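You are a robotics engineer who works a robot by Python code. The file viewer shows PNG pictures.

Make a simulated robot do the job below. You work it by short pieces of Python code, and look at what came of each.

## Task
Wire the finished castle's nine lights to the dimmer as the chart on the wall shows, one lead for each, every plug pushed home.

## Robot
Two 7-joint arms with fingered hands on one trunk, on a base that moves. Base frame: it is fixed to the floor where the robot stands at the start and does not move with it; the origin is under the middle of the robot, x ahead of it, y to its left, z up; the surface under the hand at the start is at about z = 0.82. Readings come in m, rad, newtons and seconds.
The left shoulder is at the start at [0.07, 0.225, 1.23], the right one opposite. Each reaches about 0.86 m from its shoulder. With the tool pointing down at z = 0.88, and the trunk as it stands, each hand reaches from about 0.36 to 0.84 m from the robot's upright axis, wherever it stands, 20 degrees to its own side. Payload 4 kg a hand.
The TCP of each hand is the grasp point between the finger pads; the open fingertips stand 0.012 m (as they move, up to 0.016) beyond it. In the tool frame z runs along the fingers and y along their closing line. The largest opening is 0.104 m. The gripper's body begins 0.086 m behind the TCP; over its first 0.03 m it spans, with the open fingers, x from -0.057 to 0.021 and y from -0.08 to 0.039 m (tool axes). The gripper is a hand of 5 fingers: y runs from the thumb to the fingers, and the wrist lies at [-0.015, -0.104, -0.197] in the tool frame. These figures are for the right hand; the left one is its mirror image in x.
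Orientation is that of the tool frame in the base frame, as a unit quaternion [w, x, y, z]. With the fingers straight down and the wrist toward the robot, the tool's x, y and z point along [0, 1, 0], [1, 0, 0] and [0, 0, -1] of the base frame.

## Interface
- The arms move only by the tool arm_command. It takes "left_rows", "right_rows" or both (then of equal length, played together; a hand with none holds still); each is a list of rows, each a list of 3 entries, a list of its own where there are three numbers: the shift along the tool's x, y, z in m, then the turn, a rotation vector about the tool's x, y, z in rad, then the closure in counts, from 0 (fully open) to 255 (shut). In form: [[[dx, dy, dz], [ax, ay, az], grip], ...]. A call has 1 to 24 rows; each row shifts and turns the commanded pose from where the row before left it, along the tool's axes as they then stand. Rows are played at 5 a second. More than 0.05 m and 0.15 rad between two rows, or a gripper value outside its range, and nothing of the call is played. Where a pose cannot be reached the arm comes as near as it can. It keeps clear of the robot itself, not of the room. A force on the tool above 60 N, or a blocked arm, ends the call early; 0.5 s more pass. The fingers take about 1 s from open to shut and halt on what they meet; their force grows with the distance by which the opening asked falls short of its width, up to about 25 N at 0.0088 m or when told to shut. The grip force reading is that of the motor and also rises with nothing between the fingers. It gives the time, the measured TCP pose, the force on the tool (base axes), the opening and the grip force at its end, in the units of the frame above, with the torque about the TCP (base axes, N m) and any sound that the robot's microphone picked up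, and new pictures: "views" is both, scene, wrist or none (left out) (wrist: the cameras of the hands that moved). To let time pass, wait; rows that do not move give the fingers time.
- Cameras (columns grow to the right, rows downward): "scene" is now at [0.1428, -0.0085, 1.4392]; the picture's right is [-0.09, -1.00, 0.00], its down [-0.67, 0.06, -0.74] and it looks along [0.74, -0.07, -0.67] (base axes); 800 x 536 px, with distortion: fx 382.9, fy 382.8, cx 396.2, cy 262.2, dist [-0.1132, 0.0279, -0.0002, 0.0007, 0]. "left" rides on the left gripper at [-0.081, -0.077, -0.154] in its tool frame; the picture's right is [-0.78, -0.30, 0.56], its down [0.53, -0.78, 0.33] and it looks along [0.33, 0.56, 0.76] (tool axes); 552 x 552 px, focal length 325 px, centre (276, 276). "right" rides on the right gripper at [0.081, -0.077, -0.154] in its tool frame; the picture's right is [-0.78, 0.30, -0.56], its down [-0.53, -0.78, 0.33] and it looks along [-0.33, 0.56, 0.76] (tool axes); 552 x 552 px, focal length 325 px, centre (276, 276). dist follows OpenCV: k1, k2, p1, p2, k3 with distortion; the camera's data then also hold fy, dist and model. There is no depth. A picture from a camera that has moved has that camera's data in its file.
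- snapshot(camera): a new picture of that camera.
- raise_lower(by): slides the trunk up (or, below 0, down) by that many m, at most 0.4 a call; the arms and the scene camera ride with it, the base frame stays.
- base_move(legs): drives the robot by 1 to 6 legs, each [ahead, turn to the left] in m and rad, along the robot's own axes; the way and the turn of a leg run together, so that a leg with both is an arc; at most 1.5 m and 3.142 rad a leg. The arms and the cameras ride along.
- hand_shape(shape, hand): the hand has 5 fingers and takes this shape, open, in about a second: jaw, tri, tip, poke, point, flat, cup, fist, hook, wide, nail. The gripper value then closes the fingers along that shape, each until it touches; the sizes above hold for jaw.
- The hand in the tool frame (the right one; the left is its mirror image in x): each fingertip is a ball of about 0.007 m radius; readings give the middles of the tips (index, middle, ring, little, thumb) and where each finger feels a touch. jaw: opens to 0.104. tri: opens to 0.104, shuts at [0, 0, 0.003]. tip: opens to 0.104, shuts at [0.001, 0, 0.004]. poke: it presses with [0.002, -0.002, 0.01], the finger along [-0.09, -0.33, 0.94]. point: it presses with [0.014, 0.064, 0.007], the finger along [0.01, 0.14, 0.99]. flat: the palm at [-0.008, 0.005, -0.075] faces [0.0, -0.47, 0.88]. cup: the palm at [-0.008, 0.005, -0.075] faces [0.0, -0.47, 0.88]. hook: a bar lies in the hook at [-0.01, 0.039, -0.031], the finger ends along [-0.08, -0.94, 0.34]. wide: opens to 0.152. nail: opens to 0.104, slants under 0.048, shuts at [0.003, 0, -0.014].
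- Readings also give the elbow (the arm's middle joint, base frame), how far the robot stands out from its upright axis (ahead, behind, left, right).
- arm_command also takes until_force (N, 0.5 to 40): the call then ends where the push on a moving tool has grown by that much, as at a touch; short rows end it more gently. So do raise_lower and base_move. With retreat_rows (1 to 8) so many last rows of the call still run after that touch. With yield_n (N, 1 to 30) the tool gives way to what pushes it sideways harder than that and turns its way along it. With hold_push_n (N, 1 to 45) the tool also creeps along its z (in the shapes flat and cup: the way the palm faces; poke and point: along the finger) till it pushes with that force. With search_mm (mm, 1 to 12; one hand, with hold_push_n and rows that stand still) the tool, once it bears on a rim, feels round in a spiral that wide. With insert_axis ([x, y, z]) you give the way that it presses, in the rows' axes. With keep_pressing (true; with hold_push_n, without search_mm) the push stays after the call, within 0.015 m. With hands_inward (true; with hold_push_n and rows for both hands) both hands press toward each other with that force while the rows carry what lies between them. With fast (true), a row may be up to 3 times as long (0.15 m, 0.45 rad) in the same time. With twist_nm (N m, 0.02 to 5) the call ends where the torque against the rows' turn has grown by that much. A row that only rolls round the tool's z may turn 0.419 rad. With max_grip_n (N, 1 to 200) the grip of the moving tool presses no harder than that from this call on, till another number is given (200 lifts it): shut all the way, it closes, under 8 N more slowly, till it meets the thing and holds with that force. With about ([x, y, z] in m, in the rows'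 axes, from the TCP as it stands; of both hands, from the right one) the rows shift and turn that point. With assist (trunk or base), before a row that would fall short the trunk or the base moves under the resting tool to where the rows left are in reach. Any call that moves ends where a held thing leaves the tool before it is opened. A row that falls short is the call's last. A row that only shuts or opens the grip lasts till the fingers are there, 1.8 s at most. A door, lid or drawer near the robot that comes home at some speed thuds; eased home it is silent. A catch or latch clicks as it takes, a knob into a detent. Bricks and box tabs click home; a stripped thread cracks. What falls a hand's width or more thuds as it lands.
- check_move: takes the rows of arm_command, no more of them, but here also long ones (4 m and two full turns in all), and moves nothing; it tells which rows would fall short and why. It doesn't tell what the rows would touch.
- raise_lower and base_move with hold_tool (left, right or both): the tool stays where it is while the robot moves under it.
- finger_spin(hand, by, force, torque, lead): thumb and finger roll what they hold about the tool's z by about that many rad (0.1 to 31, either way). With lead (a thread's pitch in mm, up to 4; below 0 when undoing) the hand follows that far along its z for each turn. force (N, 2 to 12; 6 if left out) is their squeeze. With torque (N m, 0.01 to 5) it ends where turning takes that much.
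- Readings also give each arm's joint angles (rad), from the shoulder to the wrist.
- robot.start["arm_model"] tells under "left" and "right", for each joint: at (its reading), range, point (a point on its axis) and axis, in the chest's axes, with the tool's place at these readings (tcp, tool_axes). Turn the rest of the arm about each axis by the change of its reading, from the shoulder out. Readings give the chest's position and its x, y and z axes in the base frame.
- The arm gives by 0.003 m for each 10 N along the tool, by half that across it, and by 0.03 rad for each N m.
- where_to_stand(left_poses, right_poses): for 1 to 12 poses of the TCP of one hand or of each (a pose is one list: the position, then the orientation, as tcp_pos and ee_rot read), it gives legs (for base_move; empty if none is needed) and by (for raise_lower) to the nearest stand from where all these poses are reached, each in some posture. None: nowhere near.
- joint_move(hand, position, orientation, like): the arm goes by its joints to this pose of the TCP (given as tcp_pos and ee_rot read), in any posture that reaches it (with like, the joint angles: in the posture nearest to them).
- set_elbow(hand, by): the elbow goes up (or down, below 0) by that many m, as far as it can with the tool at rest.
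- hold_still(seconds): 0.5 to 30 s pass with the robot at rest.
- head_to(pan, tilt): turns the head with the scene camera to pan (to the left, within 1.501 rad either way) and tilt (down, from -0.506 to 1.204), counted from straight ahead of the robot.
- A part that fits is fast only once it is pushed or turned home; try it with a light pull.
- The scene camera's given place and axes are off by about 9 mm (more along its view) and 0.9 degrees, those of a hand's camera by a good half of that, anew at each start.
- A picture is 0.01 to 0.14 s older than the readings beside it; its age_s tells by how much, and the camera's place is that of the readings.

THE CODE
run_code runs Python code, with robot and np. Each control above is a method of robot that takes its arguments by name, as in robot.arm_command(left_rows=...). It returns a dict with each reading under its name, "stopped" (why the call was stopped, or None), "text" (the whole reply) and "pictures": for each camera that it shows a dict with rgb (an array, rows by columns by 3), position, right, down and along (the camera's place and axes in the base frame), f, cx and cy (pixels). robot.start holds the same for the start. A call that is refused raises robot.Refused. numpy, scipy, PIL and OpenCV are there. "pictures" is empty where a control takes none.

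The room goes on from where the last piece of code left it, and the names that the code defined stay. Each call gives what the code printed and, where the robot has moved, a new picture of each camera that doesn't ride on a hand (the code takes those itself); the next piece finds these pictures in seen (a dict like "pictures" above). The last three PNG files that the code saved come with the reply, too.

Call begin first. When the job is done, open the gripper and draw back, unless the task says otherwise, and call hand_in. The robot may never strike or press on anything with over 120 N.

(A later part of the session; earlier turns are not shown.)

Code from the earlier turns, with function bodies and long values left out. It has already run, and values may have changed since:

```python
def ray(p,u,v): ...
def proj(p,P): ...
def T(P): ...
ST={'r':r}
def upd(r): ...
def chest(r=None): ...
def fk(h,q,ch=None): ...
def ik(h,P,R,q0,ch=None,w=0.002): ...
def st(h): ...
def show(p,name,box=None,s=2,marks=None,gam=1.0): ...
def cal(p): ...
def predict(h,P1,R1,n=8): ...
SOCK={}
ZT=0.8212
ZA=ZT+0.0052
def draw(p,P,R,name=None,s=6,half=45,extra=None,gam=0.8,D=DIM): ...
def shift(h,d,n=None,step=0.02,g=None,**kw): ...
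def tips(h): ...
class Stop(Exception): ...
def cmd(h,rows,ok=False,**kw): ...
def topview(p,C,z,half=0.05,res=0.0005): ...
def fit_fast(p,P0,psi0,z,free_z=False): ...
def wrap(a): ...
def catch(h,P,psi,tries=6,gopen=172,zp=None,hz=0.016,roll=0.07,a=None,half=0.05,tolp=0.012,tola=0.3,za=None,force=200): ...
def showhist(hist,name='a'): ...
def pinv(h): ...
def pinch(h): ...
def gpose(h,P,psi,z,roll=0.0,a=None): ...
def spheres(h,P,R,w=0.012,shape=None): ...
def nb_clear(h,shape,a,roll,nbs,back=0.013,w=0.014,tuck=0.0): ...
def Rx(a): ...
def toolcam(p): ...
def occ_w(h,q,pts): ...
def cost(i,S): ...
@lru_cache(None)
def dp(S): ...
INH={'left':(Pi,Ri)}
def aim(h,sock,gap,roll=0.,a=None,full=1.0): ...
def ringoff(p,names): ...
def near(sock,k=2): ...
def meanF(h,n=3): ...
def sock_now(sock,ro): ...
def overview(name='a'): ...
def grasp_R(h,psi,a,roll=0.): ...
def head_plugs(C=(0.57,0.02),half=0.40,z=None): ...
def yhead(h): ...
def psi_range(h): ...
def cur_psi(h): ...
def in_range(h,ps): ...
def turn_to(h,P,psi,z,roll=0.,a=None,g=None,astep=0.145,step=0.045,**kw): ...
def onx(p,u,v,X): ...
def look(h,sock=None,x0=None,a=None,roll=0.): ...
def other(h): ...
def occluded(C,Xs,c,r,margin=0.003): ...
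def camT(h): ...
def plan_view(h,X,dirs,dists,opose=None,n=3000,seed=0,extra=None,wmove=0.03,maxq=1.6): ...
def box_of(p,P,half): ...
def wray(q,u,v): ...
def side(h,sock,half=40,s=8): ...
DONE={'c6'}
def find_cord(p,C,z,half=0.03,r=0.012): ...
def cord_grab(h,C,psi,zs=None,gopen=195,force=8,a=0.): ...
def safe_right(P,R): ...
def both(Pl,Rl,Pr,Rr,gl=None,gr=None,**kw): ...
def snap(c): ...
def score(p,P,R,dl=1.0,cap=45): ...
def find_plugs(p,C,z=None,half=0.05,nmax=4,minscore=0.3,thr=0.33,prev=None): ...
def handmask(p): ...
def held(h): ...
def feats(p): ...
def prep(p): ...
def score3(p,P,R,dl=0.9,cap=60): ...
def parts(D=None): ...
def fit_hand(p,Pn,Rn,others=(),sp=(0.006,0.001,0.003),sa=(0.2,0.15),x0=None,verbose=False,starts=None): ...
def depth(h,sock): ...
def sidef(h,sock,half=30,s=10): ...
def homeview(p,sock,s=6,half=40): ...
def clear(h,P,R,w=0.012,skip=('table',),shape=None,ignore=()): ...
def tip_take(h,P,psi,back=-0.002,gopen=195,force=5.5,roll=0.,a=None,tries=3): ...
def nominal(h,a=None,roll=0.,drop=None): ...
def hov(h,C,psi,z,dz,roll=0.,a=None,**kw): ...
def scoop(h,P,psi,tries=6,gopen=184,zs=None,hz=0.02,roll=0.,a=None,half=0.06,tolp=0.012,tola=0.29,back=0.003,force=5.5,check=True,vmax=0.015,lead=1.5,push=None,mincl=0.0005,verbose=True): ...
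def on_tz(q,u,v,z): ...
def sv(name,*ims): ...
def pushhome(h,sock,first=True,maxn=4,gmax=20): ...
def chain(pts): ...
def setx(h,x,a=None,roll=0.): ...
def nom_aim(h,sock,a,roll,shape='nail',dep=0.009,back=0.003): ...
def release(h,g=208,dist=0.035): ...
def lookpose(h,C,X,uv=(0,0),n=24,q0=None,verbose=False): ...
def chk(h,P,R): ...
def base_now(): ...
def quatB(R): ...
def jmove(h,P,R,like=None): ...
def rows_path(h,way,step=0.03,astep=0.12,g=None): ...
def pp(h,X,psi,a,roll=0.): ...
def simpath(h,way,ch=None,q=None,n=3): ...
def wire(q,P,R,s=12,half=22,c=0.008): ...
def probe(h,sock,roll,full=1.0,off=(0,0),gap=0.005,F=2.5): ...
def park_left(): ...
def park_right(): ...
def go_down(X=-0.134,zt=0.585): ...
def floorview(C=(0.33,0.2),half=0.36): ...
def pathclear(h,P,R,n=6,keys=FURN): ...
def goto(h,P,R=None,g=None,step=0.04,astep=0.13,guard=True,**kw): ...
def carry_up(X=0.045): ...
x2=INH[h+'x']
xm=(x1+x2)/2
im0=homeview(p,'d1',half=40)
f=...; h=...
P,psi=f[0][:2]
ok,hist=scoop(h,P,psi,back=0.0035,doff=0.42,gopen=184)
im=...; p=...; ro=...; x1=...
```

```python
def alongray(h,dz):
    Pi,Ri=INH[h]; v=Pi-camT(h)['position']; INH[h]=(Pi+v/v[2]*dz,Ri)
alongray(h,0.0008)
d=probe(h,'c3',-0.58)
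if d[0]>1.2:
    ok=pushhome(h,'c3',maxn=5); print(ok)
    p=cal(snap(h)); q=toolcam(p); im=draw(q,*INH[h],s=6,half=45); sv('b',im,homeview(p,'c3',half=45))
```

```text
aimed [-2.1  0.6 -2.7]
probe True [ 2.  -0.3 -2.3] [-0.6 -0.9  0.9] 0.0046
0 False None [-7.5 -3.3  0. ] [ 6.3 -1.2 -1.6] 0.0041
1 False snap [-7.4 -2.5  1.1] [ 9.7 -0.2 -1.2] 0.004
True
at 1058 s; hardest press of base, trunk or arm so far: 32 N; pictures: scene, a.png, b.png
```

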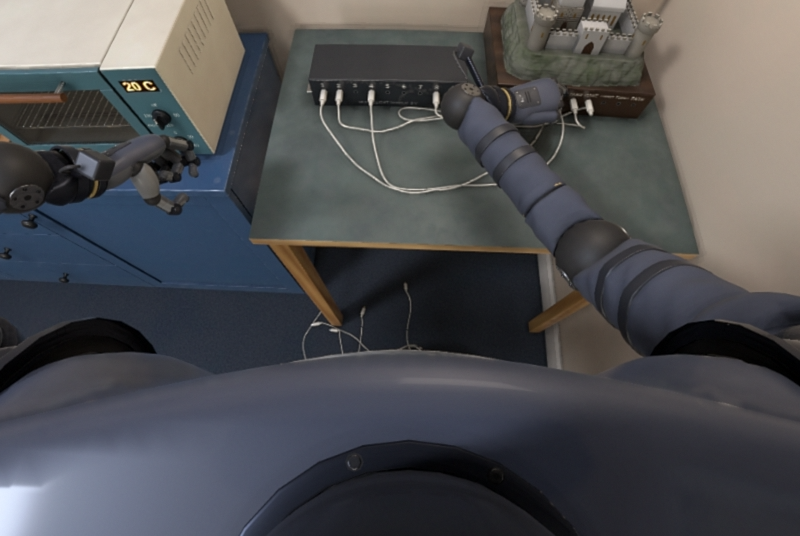

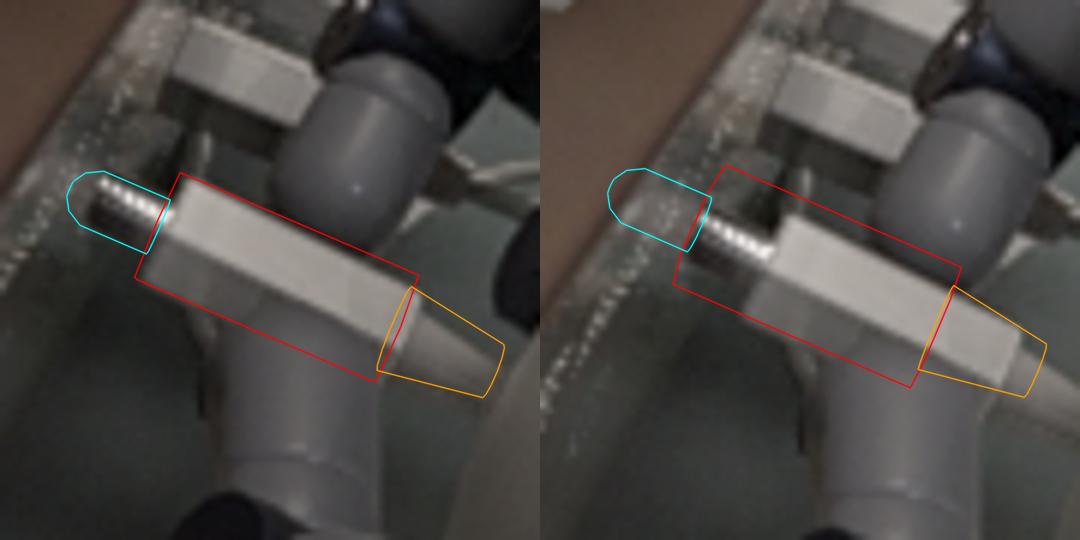

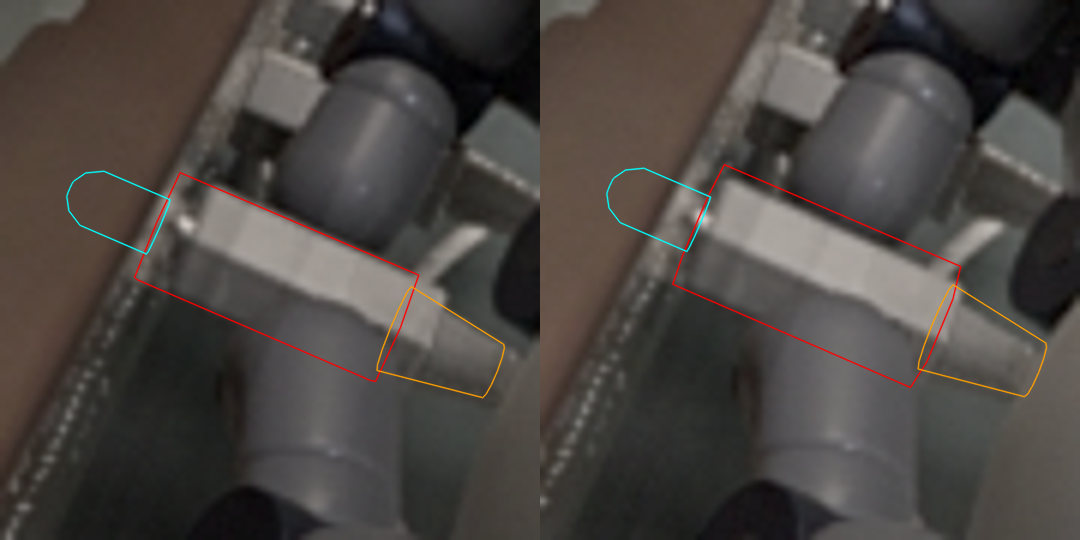

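```python
r=shift(h,[0.003,0.0008,0.0],n=4,until_force=6,max_grip_n=22,ok=True); print(r['stopped'],r.get('heard'),T(r[h+'_wrist_force']),depth(h,'c3'))
im0=homeview(cal(snap(h)),'c3',half=40)
release(h); im=homeview(cal(snap(h)),'c3',half=40)
shift(h,[-0.03,0,0.0],n=2); p=cal(snap(h)); u,v=proj(p,SOCK['c4'])[0]
sv('a',im0,im,show(p,None,(u-40,v-40,u+60,v+50),5,gam=0.7))
```

```text
None None [-10.4069  -4.0332  -0.1   ] [11.6131 -2.0269 -1.5999]
right w 0.0202 gf 0.0 idx [ 0.0025  0.0171 -0.0136] th [ 0.0021 -0.0182 -0.0141] touch None F [-0.3653  1.0567 -0.2   ]
at 1066 s; hardest press of base, trunk or arm so far: 32 N; pictures: scene, a.png
```

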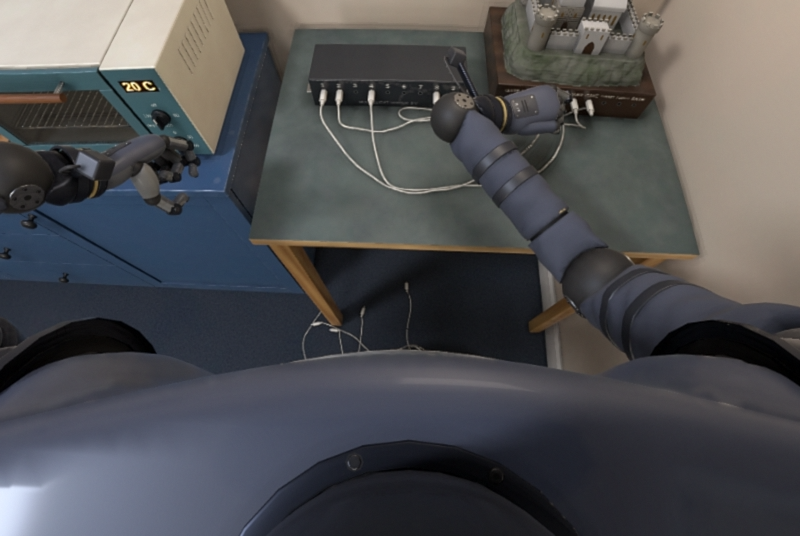

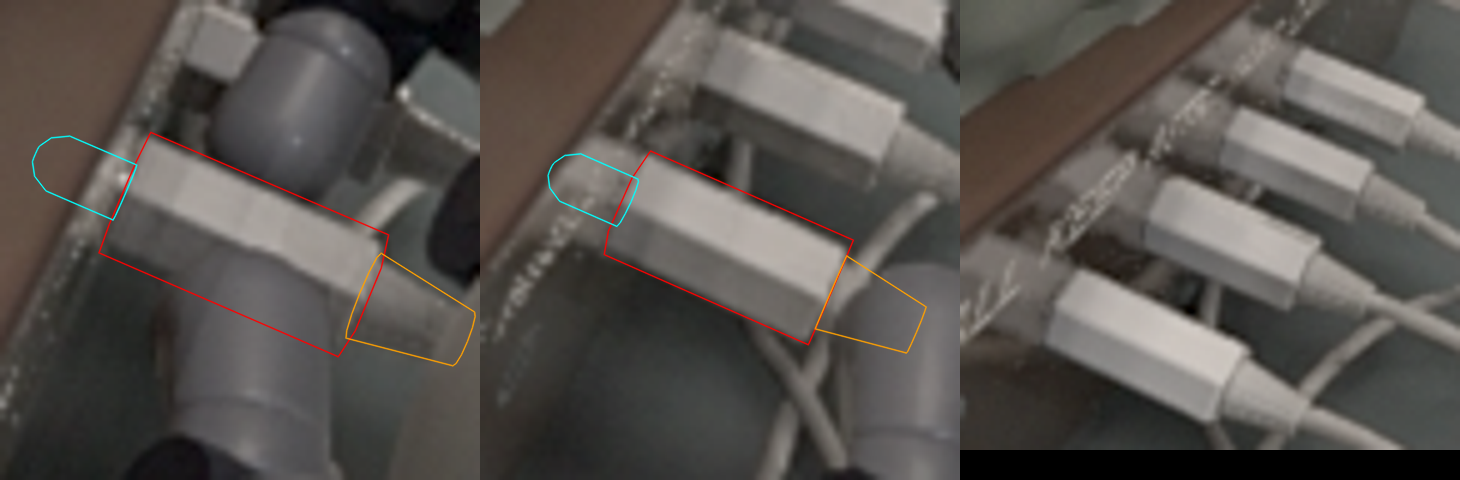

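```python
DONE.add('c3')
def pushhome(h,sock,first=True,maxn=5,gmax=20):
    for k in range(maxn):
        if k==0 and first: r=shift(h,[0.007,0,0],n=9,until_force=8,max_grip_n=14,ok=True)
        else: r=shift(h,[0.0045,0,0],n=6,until_force=7,max_grip_n=gmax,ok=True)
        F=T(ST['r'][h+'_wrist_force']); print(k,bool(r['stopped']),r.get('heard'),F.round(1),depth(h,sock).round(1),round(ST['r'][h+'_grip_width'],4))
        if r.get('heard') and 'snap' in r['heard']:
            if F[0]>-10.5:
                r=shift(h,[0.003,0,0],n=4,until_force=6,max_grip_n=22,ok=True); print('after',T(r[h+'_wrist_force']).round(1),depth(h,sock).round(1))
            return True
        if F[0]<-17: return False
    return False
def probe(h,sock,roll,full=1.0,off=(0,0),gap=0.006,F=2.5):
    goto(h,*aim(h,SOCK[sock]+np.r_[0,off]*1e-3,gap,roll=roll,full=full),step=0.008,guard=(h=='right')); d=depth(h,sock); print('aimed',d.round(1))
    e=d[1:]-off
    if np.linalg.norm(e)>1.5: shift(h,np.r_[0,-0.7e-3*e],n=1); print('again',depth(h,sock).round(1))
    r=shift(h,[gap+0.006,0,0],n=13,until_force=F,ok=True); d=depth(h,sock); print('probe',bool(r['stopped']),d.round(1),T(r[h+'_wrist_force']).round(1),round(r[h+'_grip_width'],4))
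    p=cal(snap(h)); q=toolcam(p); sv('a',draw(q,*INH[h],s=6,half=45),homeview(p,sock,half=45)); return d
park_right(); go_down()
pl=cal(snap('left')); sv('a',floorview())
```

```text
right P [ 0.501  -0.1466  0.9346] F [0.182  1.4446 0.1   ] w 0.029 gf 0.1 elb [ 0.1657 -0.244   0.9495] q [0.066, 0.524, -0.103, 2.33, 0.075, -1.819, 1.143] t 1073.6
None [-0.1362  0.1331  0.043 ]
left P [0.2473 0.4624 0.2846] F [-0.4942 -0.0762 -0.2   ] w 0.0289 gf 0.0 elb [-0.098   0.6949  0.592 ] q [0.956, 1.663, -1.431, 2.232, 1.194, -0.449, 0.7] t 1085.0
right P [ 0.3236 -0.1525  0.2839] F [ 0.5246 -0.1215  0.6   ] w 0.029 gf 0.0 elb [-0.0104 -0.2516  0.3   ] q [0.068, 0.522, -0.101, 2.33, 0.075, -1.82, 1.141] t 1085.0
at 1085 s; hardest press of base, trunk or arm so far: 32 N; pictures: scene, a.png
```

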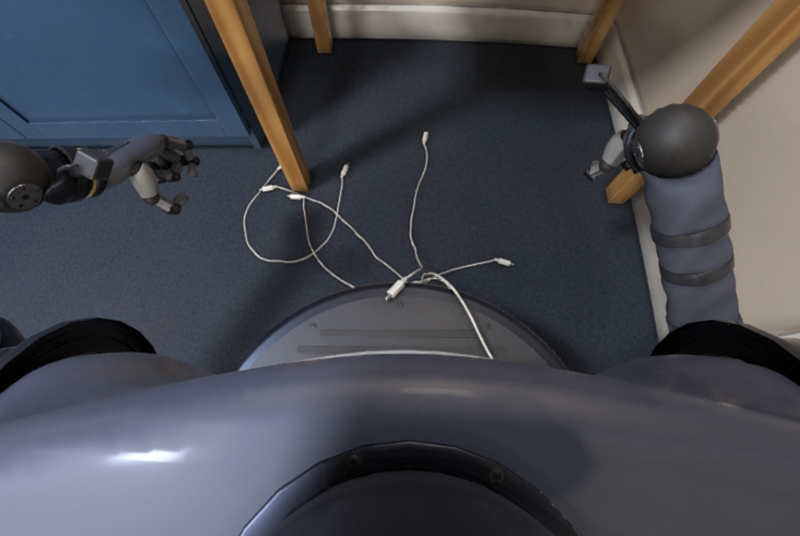

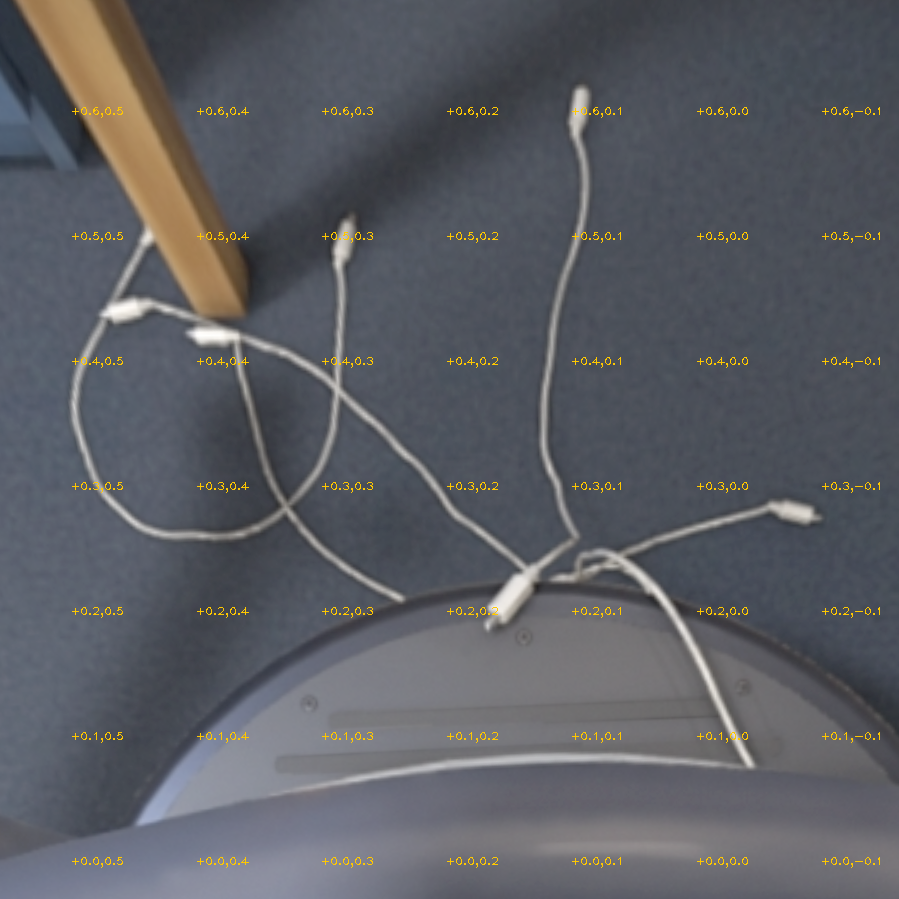

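```python
h='left'
c=find_cord(pl,(0.43,0.13),0.0015,half=0.05); print(c)
for psi in (-30,-45,-60):
    Pg,Rg=gpose(h,(0.43,0.13),np.radians(psi),0.0082,0,0.3); o=predict(h,Pg,Rg,4); print(psi,pathclear(h,Pg,Rg),[x[0].round(2) for x in o],o[-1][1].round(2),round(max(x[3] for x in o),4))
sv('a',show(pl,None,s=1.6,gam=0.7))
```

```text
(array([0.4303, 0.12  , 0.0015]), np.float64(2.9282524020364935), np.float64(0.004384814971987695))
-30 (0.049, 'legL', 19) [array([-0.  ,  0.67,  0.49]), array([0.06, 0.58, 0.38]), array([0.1 , 0.45, 0.32]), array([0.13, 0.26, 0.35])] [0.32 0.08 0.18] 0.0001
-45 (0.051, 'legL', 19) [array([-0.01,  0.67,  0.49]), array([0.06, 0.59, 0.39]), array([0.1 , 0.48, 0.33]), array([0.13, 0.31, 0.33])] [0.31 0.11 0.18] 0.0001
-60 (0.0545, 'legL', 19) [array([-0.01,  0.67,  0.5 ]), array([0.06, 0.6 , 0.4 ]), array([0.1 , 0.49, 0.33]), array([0.12, 0.35, 0.32])] [0.3  0.14 0.18] 0.0001
at 1085 s; hardest press of base, trunk or arm so far: 32 N; pictures: a.png
```

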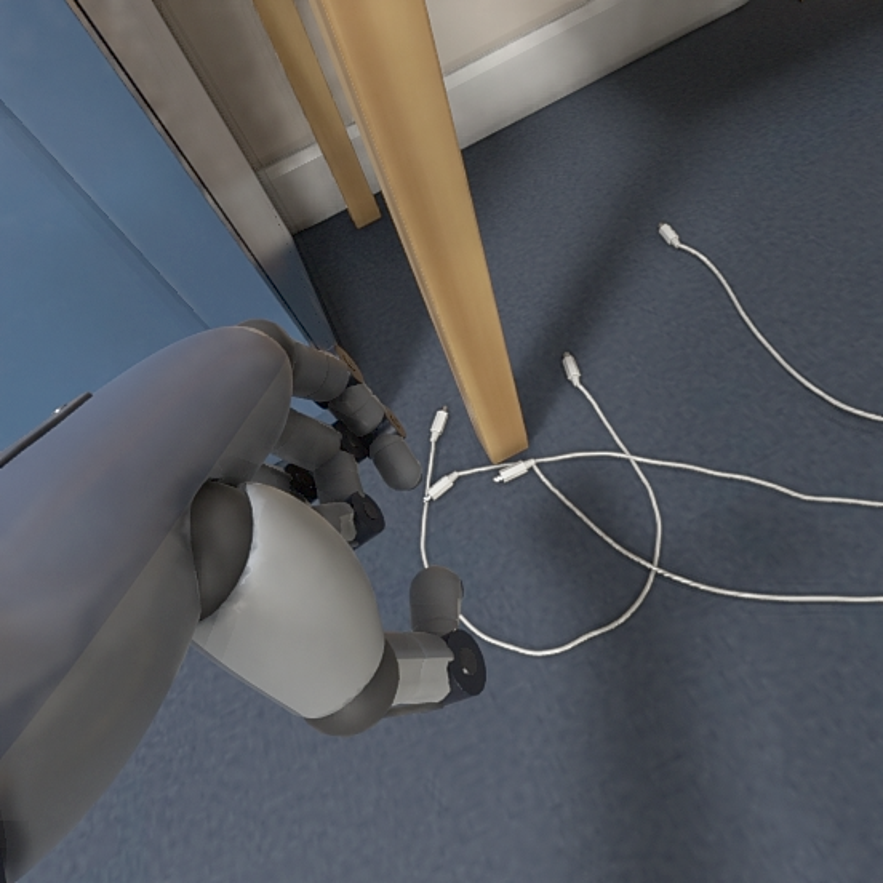

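```python
turn_to(h,(0.33,0.2),np.radians(-50),0.15,a=0.3,g=190); 
hov(h,(0.43,0.12,0),np.radians(-40),0.0082,0.035,a=0.3,g=190); st(h)
p=cal(snap(h)); c=find_cord(p,(0.43,0.12),0.0015,half=0.04); print(c); im0=show(p,None,s=1,marks=proj(p,c[0]))
if c and c[2]<0.007:
    cord_grab(h,c[0],np.radians(-35),zs=0.0,gopen=190,a=0.3)
    shift(h,[-0.02,0.0,0.06],step=0.012); shift(h,[-0.06,0.03,0.12],step=0.025); tips(h); st(h)
p=cal(snap(h)); sv('a',im0,show(p,None,s=1))
```

```text
left P [0.4293 0.1027 0.0304] F [-0.441   0.2355  0.5   ] w 0.0256 gf 0.0 elb [0.1446 0.3026 0.3443] q [0.723, -0.155, -1.438, 0.791, 0.007, -1.237, 2.262] t 1091.8
(array([0.4305, 0.1227, 0.0015]), np.float64(2.8916151892315094), np.float64(0.0035242499931519454))
left w 0.0 gf 8.3 idx [-0.0091  0.003  -0.014 ] th [-0.0032 -0.0079 -0.0147] touch [None, None, None, None, [-0.0017, -0.0032, -0.0067]] F [-0.0988 -0.0152  0.9   ]
[0.4292 0.1215 0.0075]
left w 0.0 gf 3.3 idx [-0.0036  0.0031 -0.0133] th [-0.0022 -0.0074 -0.0146] touch None F [ 0.5246 -0.1215  0.5   ]
left P [0.3518 0.1518 0.1723] F [ 0.5246 -0.1215  0.5   ] w 0.0 gf 3.3 elb [0.1598 0.4095 0.3582] q [0.808, 0.178, -1.449, 1.672, 0.154, -1.855, 2.34] t 1099.9
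at 1100 s; hardest press of base, trunk or arm so far: 32 N; pictures: scene, a.png
```

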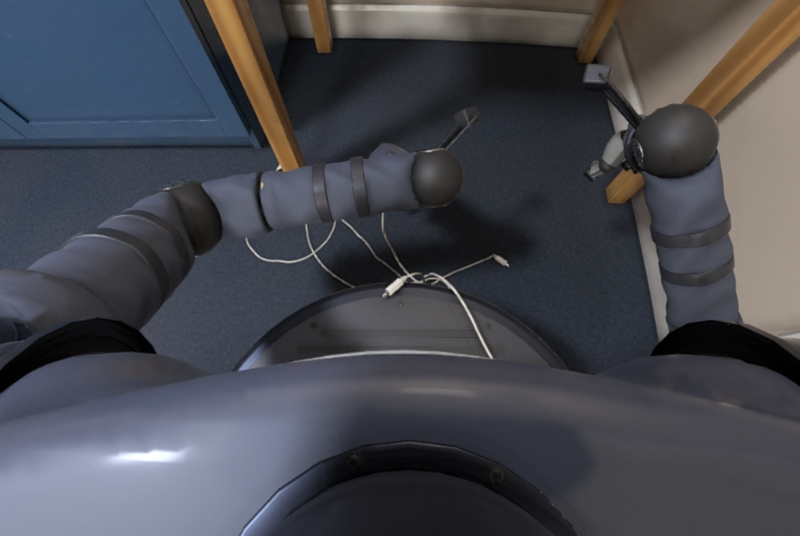

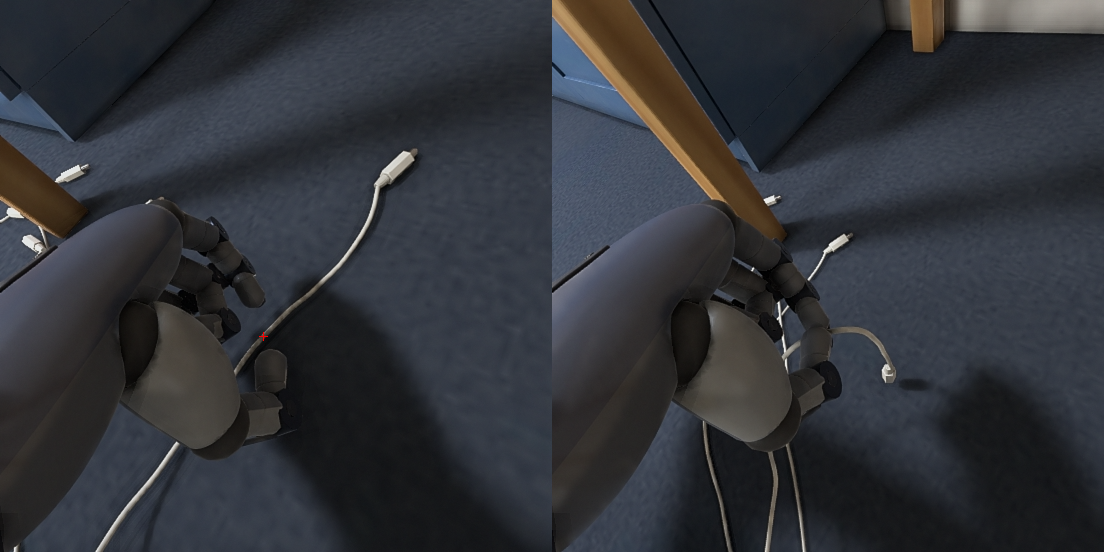

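```python
turn_to(h,(0.27,0.24),np.radians(-85),0.28,a=0.45,step=0.025,astep=0.1); tips(h)
for k in range(2):
    r=upd(robot.raise_lower(by=0.39)); print(r['stopped'],r.get('heard'))
st(h); ps=snap('scene'); pl=cal(snap(h)); sv('a',show(ps,None,(230,150,530,380),2.4,gam=0.7),show(pl,None,s=1,gam=0.7))
```

```text
left w 0.0 gf 3.9 idx [-0.0036  0.0031 -0.0133] th [-0.0019 -0.0085 -0.0151] touch None F [-0.8133 -0.6313 -0.1   ]
None None
None None
left P [0.2705 0.2374 1.0465] F [-1.1176  0.03   -1.4   ] w 0.0 gf 3.5 elb [0.0847 0.6283 1.2492] q [0.976, 0.958, -1.532, 2.374, 0.33, -1.101, 1.817] t 1116.3
at 1117 s; hardest press of base, trunk or arm so far: 32 N; pictures: scene, a.png
```

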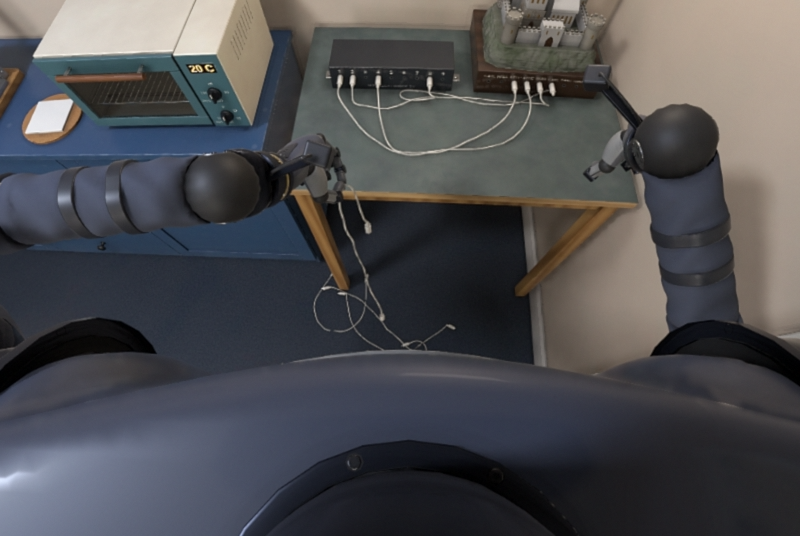

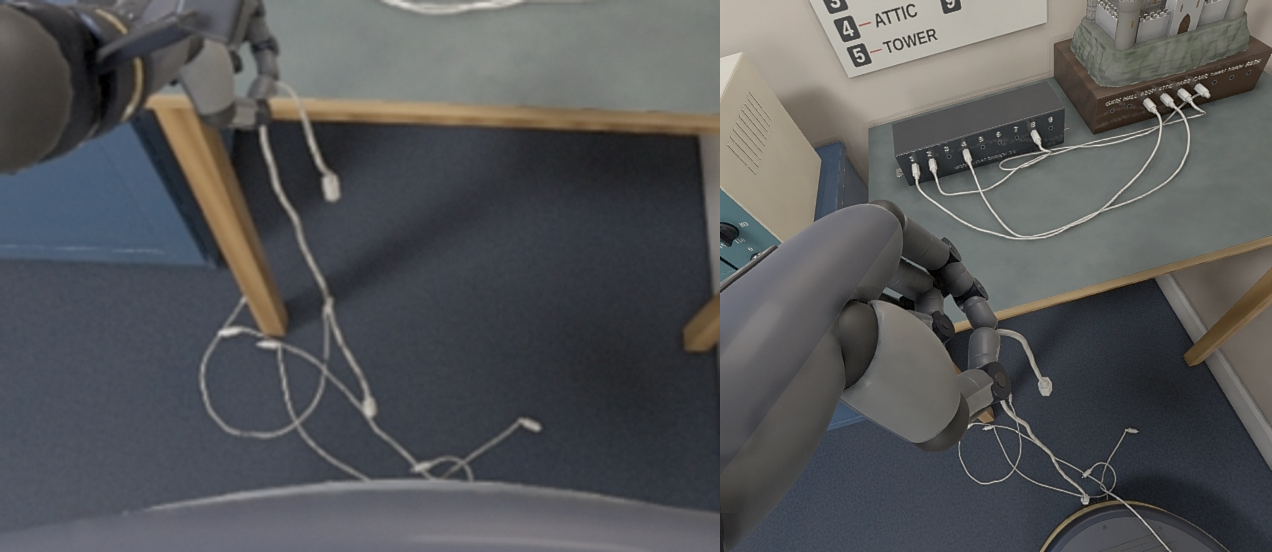

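```python
w=[pp(h,(0.34,0.12,1.36),-75,0.8)]; simpath(h,w)
cmd(h,rows_path(h,w,0.03,0.1)); upd(robot.head_to(pan=0.,tilt=0.9)); ps=snap('scene'); sv('a',show(ps,None,(250,0,550,536),1.6))
```

```text
[0.34 0.11 1.35] [ 1.51  0.5  -1.11  2.2   0.91 -1.49  2.08] 0.0 elb [0.21 0.52 1.36] wr [0.2  0.23 1.47]
at 1124 s; hardest press of base, trunk or arm so far: 32 N; pictures: scene, a.png
```

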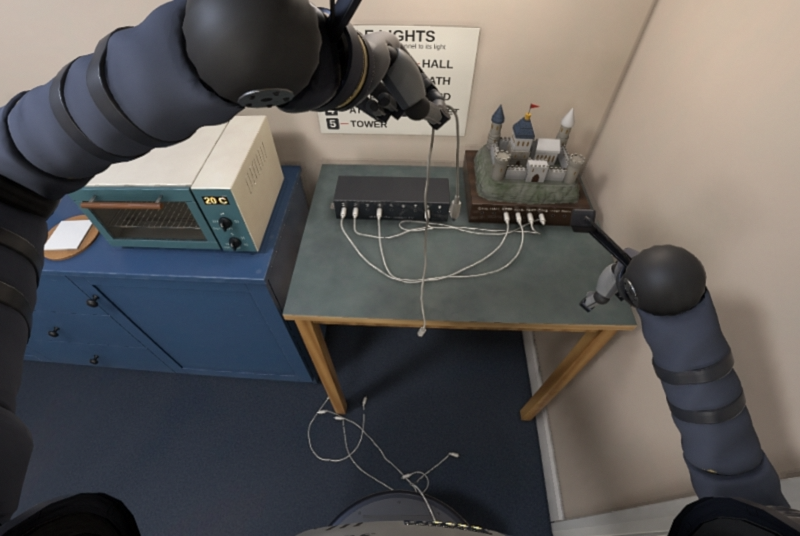

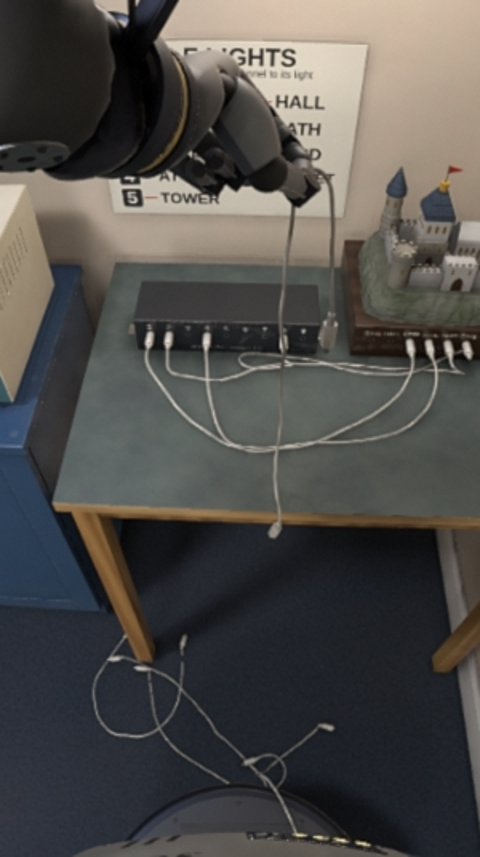

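```python
o,dv=ray(ps,422,337); Xe=o+dv*(0.335-o[0])/dv[0]; print(Xe); L=pinch(h)[2]-Xe[2]; print('long end',L)
if Xe[2]<0.86: shift(h,[0,0,0.86-Xe[2]])
b=base_now(); r=upd(robot.base_move(legs=[[float(0.045-b[0]),0]])); print(r['stopped'],r.get('heard'),base_now())
zt=ZT+L
cmd(h,rows_path(h,[pp(h,(0.585,0.06,zt+0.04),-75,0.8)],0.015,0.1)); upd(robot.head_to(pan=0.,tilt=1.1)); upd(robot.hold_still(seconds=0.8)); ps0=snap('scene')
w2=[pp(h,(0.585,0.06,zt-0.005),-75,0.8),pp(h,(0.50,0.05,zt-0.08),-75,0.7),pp(h,(0.49,0.16,zt-0.20),-80,0.55),pp(h,(0.50,0.32,1.03),-85,0.45)]
cmd(h,rows_path(h,w2,0.022,0.1)); st(h)
r=upd(robot.raise_lower(by=float(1.235-chest()[0][2]),hold_tool='left')); print(r['stopped']); st(h); st('right')
f,ps=head_plugs(); print([(x[0].round(3),np.degrees(x[1]).round(),x[2]) for x in f]); sv('a',show(ps0,None,(250,50,600,350),2))
```

```text
[0.335  0.106  0.9048]
long end 0.4564430247334198
None None [0.0474 0.1437 0.037 ]
left P [0.5002 0.3194 1.0152] F [-0.8516  0.2734 -0.2   ] w 0.0 gf 3.4 elb [0.2463 0.6615 1.2996] q [1.192, 1.11, -1.777, 2.178, 0.379, -0.735, 1.789] t 1139.9
None
left P [0.4994 0.318  1.0162] F [ 0.532   0.4868 -0.3   ] w 0.0 gf 3.2 elb [0.2351 0.6739 1.2252] q [1.506, 1.197, -1.684, 2.342, 0.846, -0.908, 1.587] t 1142.4
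right P [ 0.505  -0.1451  0.938 ] F [-0.1824 -0.1293  0.2   ] w 0.029 gf 0.1 elb [ 0.1734 -0.2418  0.9485] q [0.072, 0.527, -0.105, 2.332, 0.08, -1.827, 1.145] t 1142.4
[(array([0.674, 0.113, 0.826]), np.float64(99.0), np.float64(348.75)), (array([ 0.639, -0.262,  0.826]), np.float64(-33.0), np.float64(688.5)), (array([0.616, 0.239, 0.826]), np.float64(64.0), np.float64(423.0))]
at 1143 s; hardest press of base, trunk or arm so far: 32 N; pictures: scene, a.png
```

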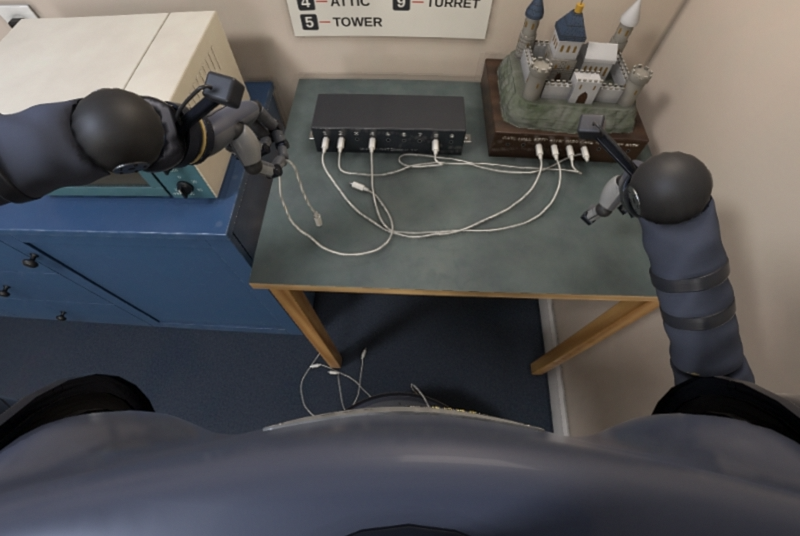

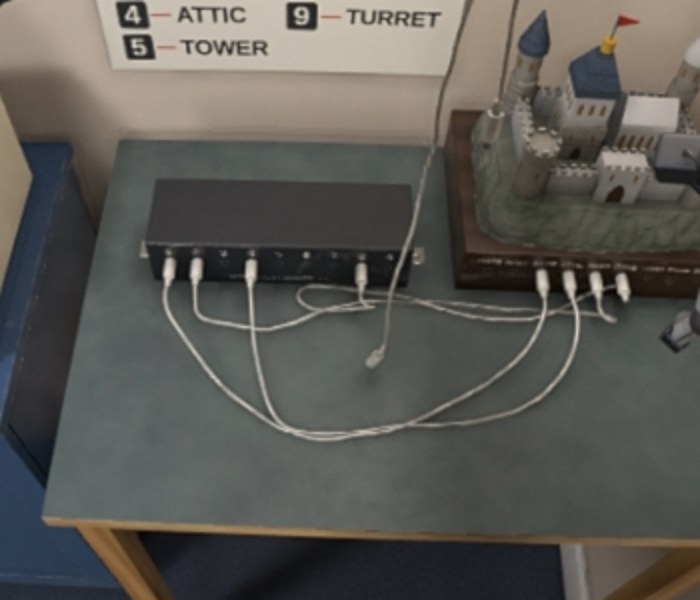

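```python
ims=[]
for k in range(3):
    ps=snap('scene'); ims.append(show(ps,None,(260,130,440,270),2.6)); 
    if k<2: upd(robot.hold_still(seconds=1.0))
sv('a',*ims)
```

```text
at 1148 s; hardest press of base, trunk or arm so far: 32 N; pictures: scene, a.png
```

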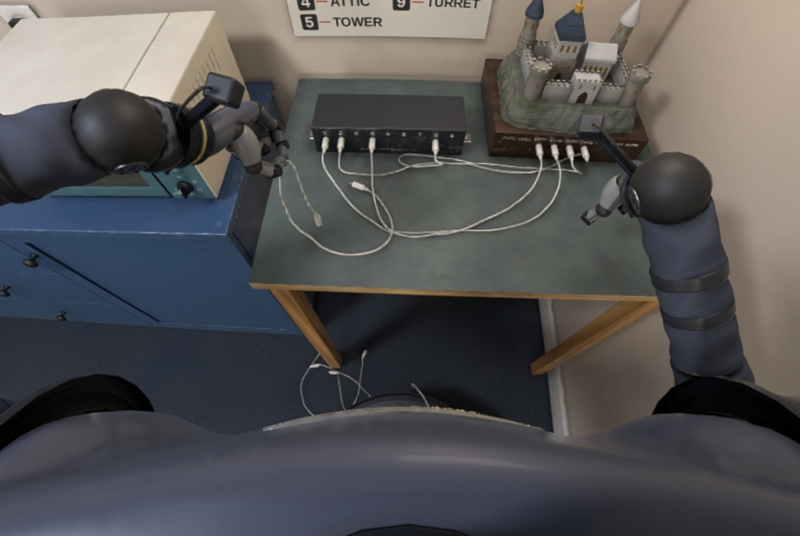

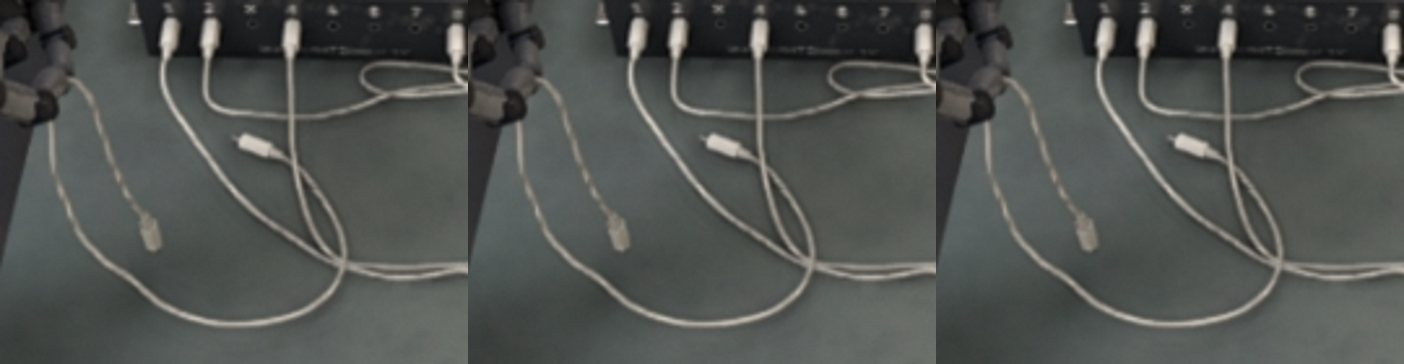

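```python
w=[pp(h,(0.48,0.16,1.20),-80,0.65),pp(h,(0.52,0.06,zt+0.05),-75,0.9),pp(h,(0.575,0.02,zt+0.04),-75,0.9)]; simpath(h,w,n=1)
cmd(h,rows_path(h,w,0.02,0.1)); ims=[]
for k in range(3):
    upd(robot.hold_still(seconds=0.8)); ps=snap('scene'); ims.append(show(ps,None,(360,0,600,280),1.8))
sv('a',*ims)
```

```text
[0.48 0.15 1.19] [ 1.83  0.69 -1.44  2.34  1.11 -1.28  2.13] 0.0 elb [0.36 0.57 1.31] wr [0.36 0.26 1.33]
[0.52 0.05 1.32] [ 1.96  0.38 -1.32  1.99  1.12 -1.29  2.29] 0.0 elb [0.39 0.48 1.36] wr [0.38 0.18 1.43]
[0.58 0.01 1.31] [ 1.92  0.25 -1.38  1.76  1.06 -1.2   2.21] 0.0 elb [0.41 0.44 1.35] wr [0.43 0.14 1.42]
at 1161 s; hardest press of base, trunk or arm so far: 32 N; pictures: scene, a.png
```

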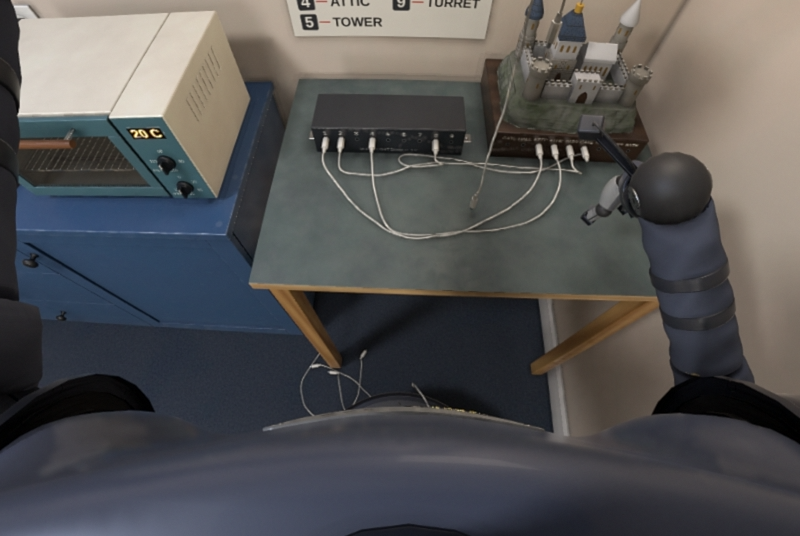

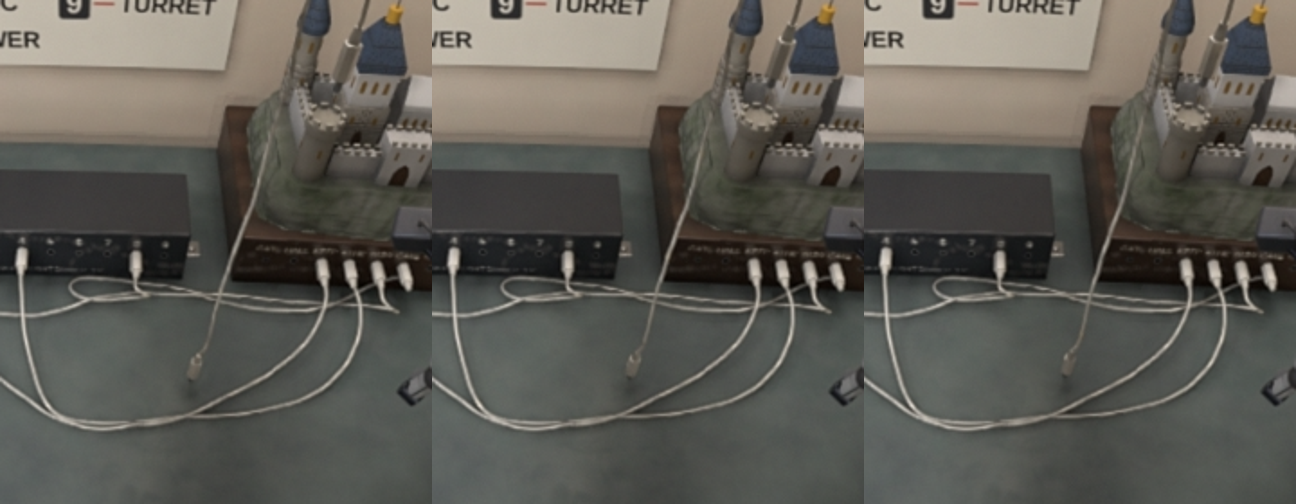

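```python
cmd(h,rows_path(h,[pp(h,(0.58,0.025,zt+0.015),-75,0.9),pp(h,(0.50,0.02,zt-0.05),-75,0.85)],0.012,0.1)); ps0=snap('scene')
cmd(h,rows_path(h,[pp(h,(0.48,0.14,zt-0.12),-80,0.7),pp(h,(0.48,0.28,1.10),-85,0.5)],0.02,0.1)); st(h)
f,ps=head_plugs(); print([(x[0].round(3),np.degrees(x[1]).round(),x[2]) for x in f]); sv('a',show(ps0,None,(300,100,600,300),2),show(ps,None,(250,100,600,300),2))
```

```text
left P [0.4816 0.2752 1.0874] F [ 0.5625  0.2891 -0.4   ] w 0.0 gf 3.8 elb [0.2589 0.6634 1.2559] q [1.71, 1.108, -1.648, 2.428, 1.014, -1.04, 1.716] t 1170.7
[(array([ 0.639, -0.263,  0.826]), np.float64(148.0), np.float64(677.25)), (array([0.571, 0.242, 0.826]), np.float64(-152.0), np.float64(276.75)), (array([0.566, 0.036, 0.826]), np.float64(-72.0), np.float64(288.0))]
at 1171 s; hardest press of base, trunk or arm so far: 32 N; pictures: scene, a.png
```

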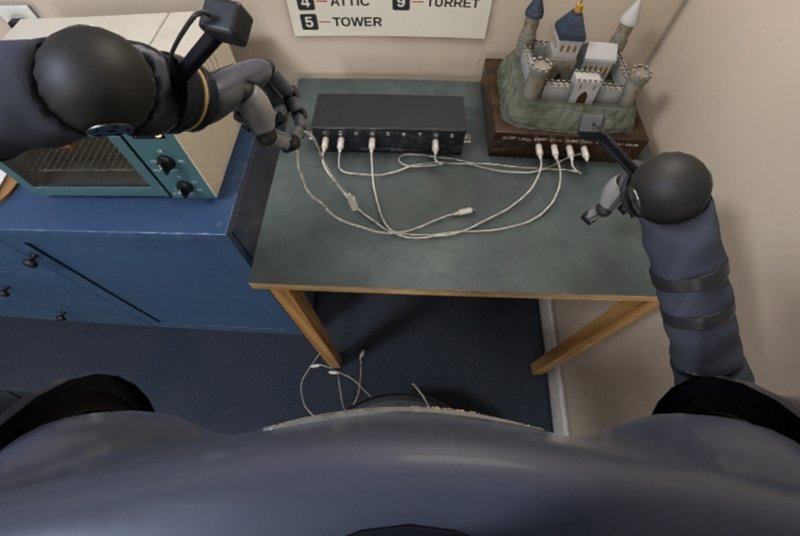

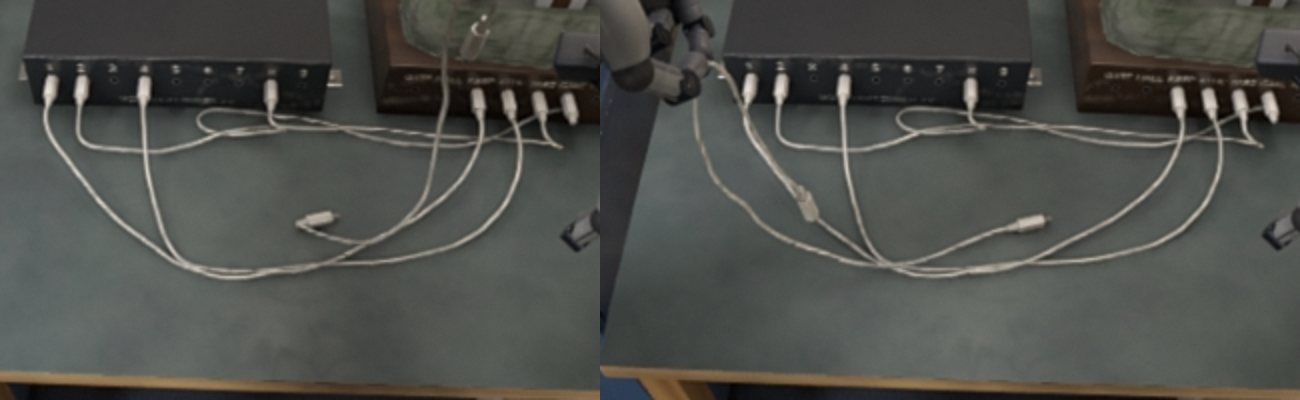

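```python
cmd('left',rows_path('left',[pp('left',(0.48,0.37,1.03),-90,0.45)],0.025,0.1))
h='right'; P=np.array([0.566,0.036,ZA])
for psi in (-40,-50,-60,-72):
    Pg,Rg=gpose(h,P,np.radians(psi),ZT+0.008); q,e=ik(h,Pg,Rg,np.array([0.6,-0.1,-0.5,1.1,-0.5,-1.9,2.6])); print(psi,q.round(2),round(e,4),fk(h,q)[2][[3,5]].round(2).tolist(),clear(h,Pg,Rg,0.03))
hov(h,P,np.radians(-25),ZT+0.008,0.05,g=184); st(h)
p=cal(snap(h)); f=find_plugs(p,P,half=0.07,nmax=2); print([(x[0],np.degrees(x[1]),x[2]) for x in f]); sv('a',show(p,None,s=1.2))
```

```text
-40 [ 0.45 -0.39 -0.18  1.16 -0.96 -2.    2.55] 0.0103 [[0.27, 0.06, 0.97], [0.56, 0.17, 0.99]] (0.0217, 'apron', 0)
-50 [ 0.52 -0.39 -0.12  1.05 -0.9  -2.    2.72] 0.0259 [[0.29, 0.05, 0.98], [0.58, 0.16, 0.98]] (0.0217, 'apron', 0)
-60 [ 0.81 -0.39  0.08  0.57 -0.81 -2.    2.99] 0.0339 [[0.35, 0.05, 1.04], [0.64, 0.16, 0.97]] (0.0217, 'apron', 0)
-72 [ 0.87 -0.39  0.34  0.55 -0.91 -2.    2.99] 0.0456 [[0.37, 0.05, 1.05], [0.66, 0.12, 0.98]] (0.0217, 'apron', 0)
Traceback (most recent call last):
  File "code84", line 6, in hov
    return turn_to(h,np.array(C)+off,psi,z+dz,roll,a,**kw)
  File "code52", line 32, in turn_to
    r=goto(h,*gpose(h,c,p0+(psi-p0)*s,c[2],roll,a),g=g,astep=astep,step=step,guard=(h=='right'),**kw)
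  File "code148", line 9, in goto
    return goto0(h,P,R,g,step,astep,guard,**kw)
  File "code20", line 16, in goto
    if wy<-0.35 or cy<-0.37 or cz<0.87 or e>0.004 or (ey<-0.315 and d<0.05 and ang<0.2): raise Exception('guard: elbow %.3f wrist %.3f cam %.3f camz %.3f e %.4f'%(ey,wy,cy,cz,e))
                                                                                         ^^^^^^^^^^^^^^^^^^^^^^^^^^^^^^^^^^^^^^^^^^^^^^^^^^^^^^^^^^^^^^^^^^^^^^^^^^^^^^^^^^^^^^^^^
Exception: guard: elbow -0.190 wrist -0.047 cam -0.017 camz 1.038 e 0.0071
at 1176 s; hardest press of base, trunk or arm so far: 32 N; pictures: scene
```

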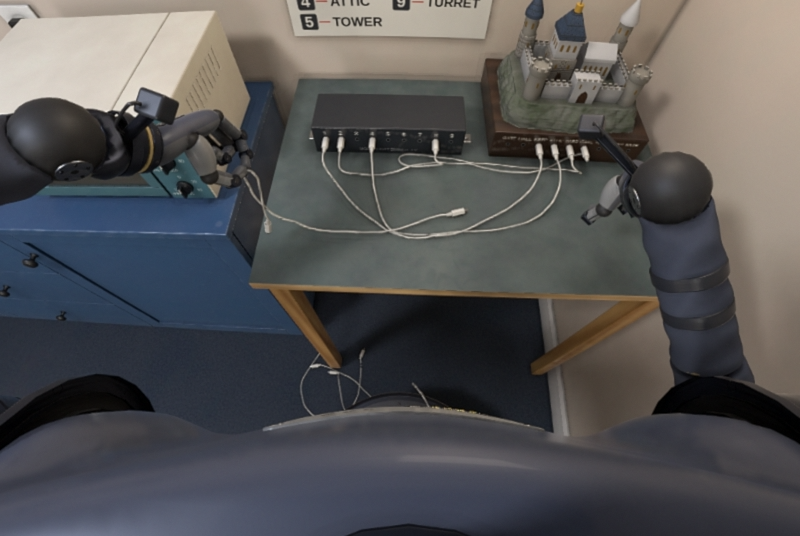

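```python
P=np.array([0.566,0.046,ZA]); cp,cR=chest()
for dz in (0,0.1,0.2):
  for psi,seed in ((-50,[0.6,-0.1,-0.5,1.1,-0.5,-1.9,2.6]),(-60,[0.6,-0.1,-0.5,1.1,-0.5,-1.9,2.6]),(265,[0.9,0.3,-0.8,0.8,1.3,-1.9,-2.4]),(280,[0.9,0.3,-0.8,0.8,1.3,-1.9,-2.6])):
    ch=(cp+[0,0,dz],cR); Pg,Rg=gpose(h,P,np.radians(psi),ZT+0.008); q,e=ik(h,Pg,Rg,np.array(seed),ch); print(dz,psi,q.round(2),round(e,4),fk(h,q,ch)[2][[3,5]].round(2).tolist())
```

```text
0 -50 [ 0.53 -0.39 -0.14  1.02 -0.87 -2.    2.76] 0.0287 [[0.29, 0.06, 0.98], [0.58, 0.17, 0.98]]
0 -60 [ 0.81 -0.39  0.04  0.57 -0.76 -2.    2.99] 0.0356 [[0.35, 0.05, 1.04], [0.64, 0.16, 0.97]]
0 265 [ 1.11 -0.12 -1.28  0.37  1.2  -2.   -2.38] 0.0001 [[0.42, -0.01, 1.09], [0.68, 0.12, 0.99]]
0 280 [ 1.12 -0.06 -1.49  0.58  1.28 -2.   -2.46] 0.0 [[0.42, -0.03, 1.09], [0.65, 0.15, 0.99]]
0.1 -50 [ 0.66 -0.39 -0.04  0.55 -0.8  -1.8   2.99] 0.0049 [[0.32, 0.05, 1.11], [0.59, 0.18, 0.99]]
0.1 -60 [ 0.65 -0.39  0.07  0.63 -0.8  -1.84  2.99] 0.0237 [[0.32, 0.05, 1.1], [0.6, 0.15, 1.01]]
0.1 265 [ 1.   -0.21 -1.15  0.13  0.96 -1.73 -2.52] 0.0267 [[0.39, 0.02, 1.17], [0.65, 0.11, 1.01]]
0.1 280 [ 0.98 -0.26 -1.24  0.13  0.88 -1.73 -2.7 ] 0.0195 [[0.39, 0.03, 1.17], [0.63, 0.14, 1.01]]
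0.2 -50 [ 0.65 -0.39  0.34  0.36 -1.08 -1.44  2.99] 0.0408 [[0.32, 0.05, 1.2], [0.56, 0.14, 1.02]]
0.2 -60 [ 0.66 -0.39  0.45  0.42 -1.06 -1.48  2.99] 0.0554 [[0.32, 0.05, 1.2], [0.57, 0.12, 1.03]]
0.2 265 [ 0.86 -0.19 -1.06  0.13  0.83 -1.47 -2.54] 0.064 [[0.37, 0.01, 1.23], [0.6, 0.1, 1.04]]
0.2 280 [ 0.85 -0.23 -1.2   0.13  0.79 -1.47 -2.7 ] 0.0575 [[0.36, 0.02, 1.23], [0.59, 0.12, 1.04]]
at 1176 s; hardest press of base, trunk or arm so far: 32 N; pictures: none, as the robot has not moved
```

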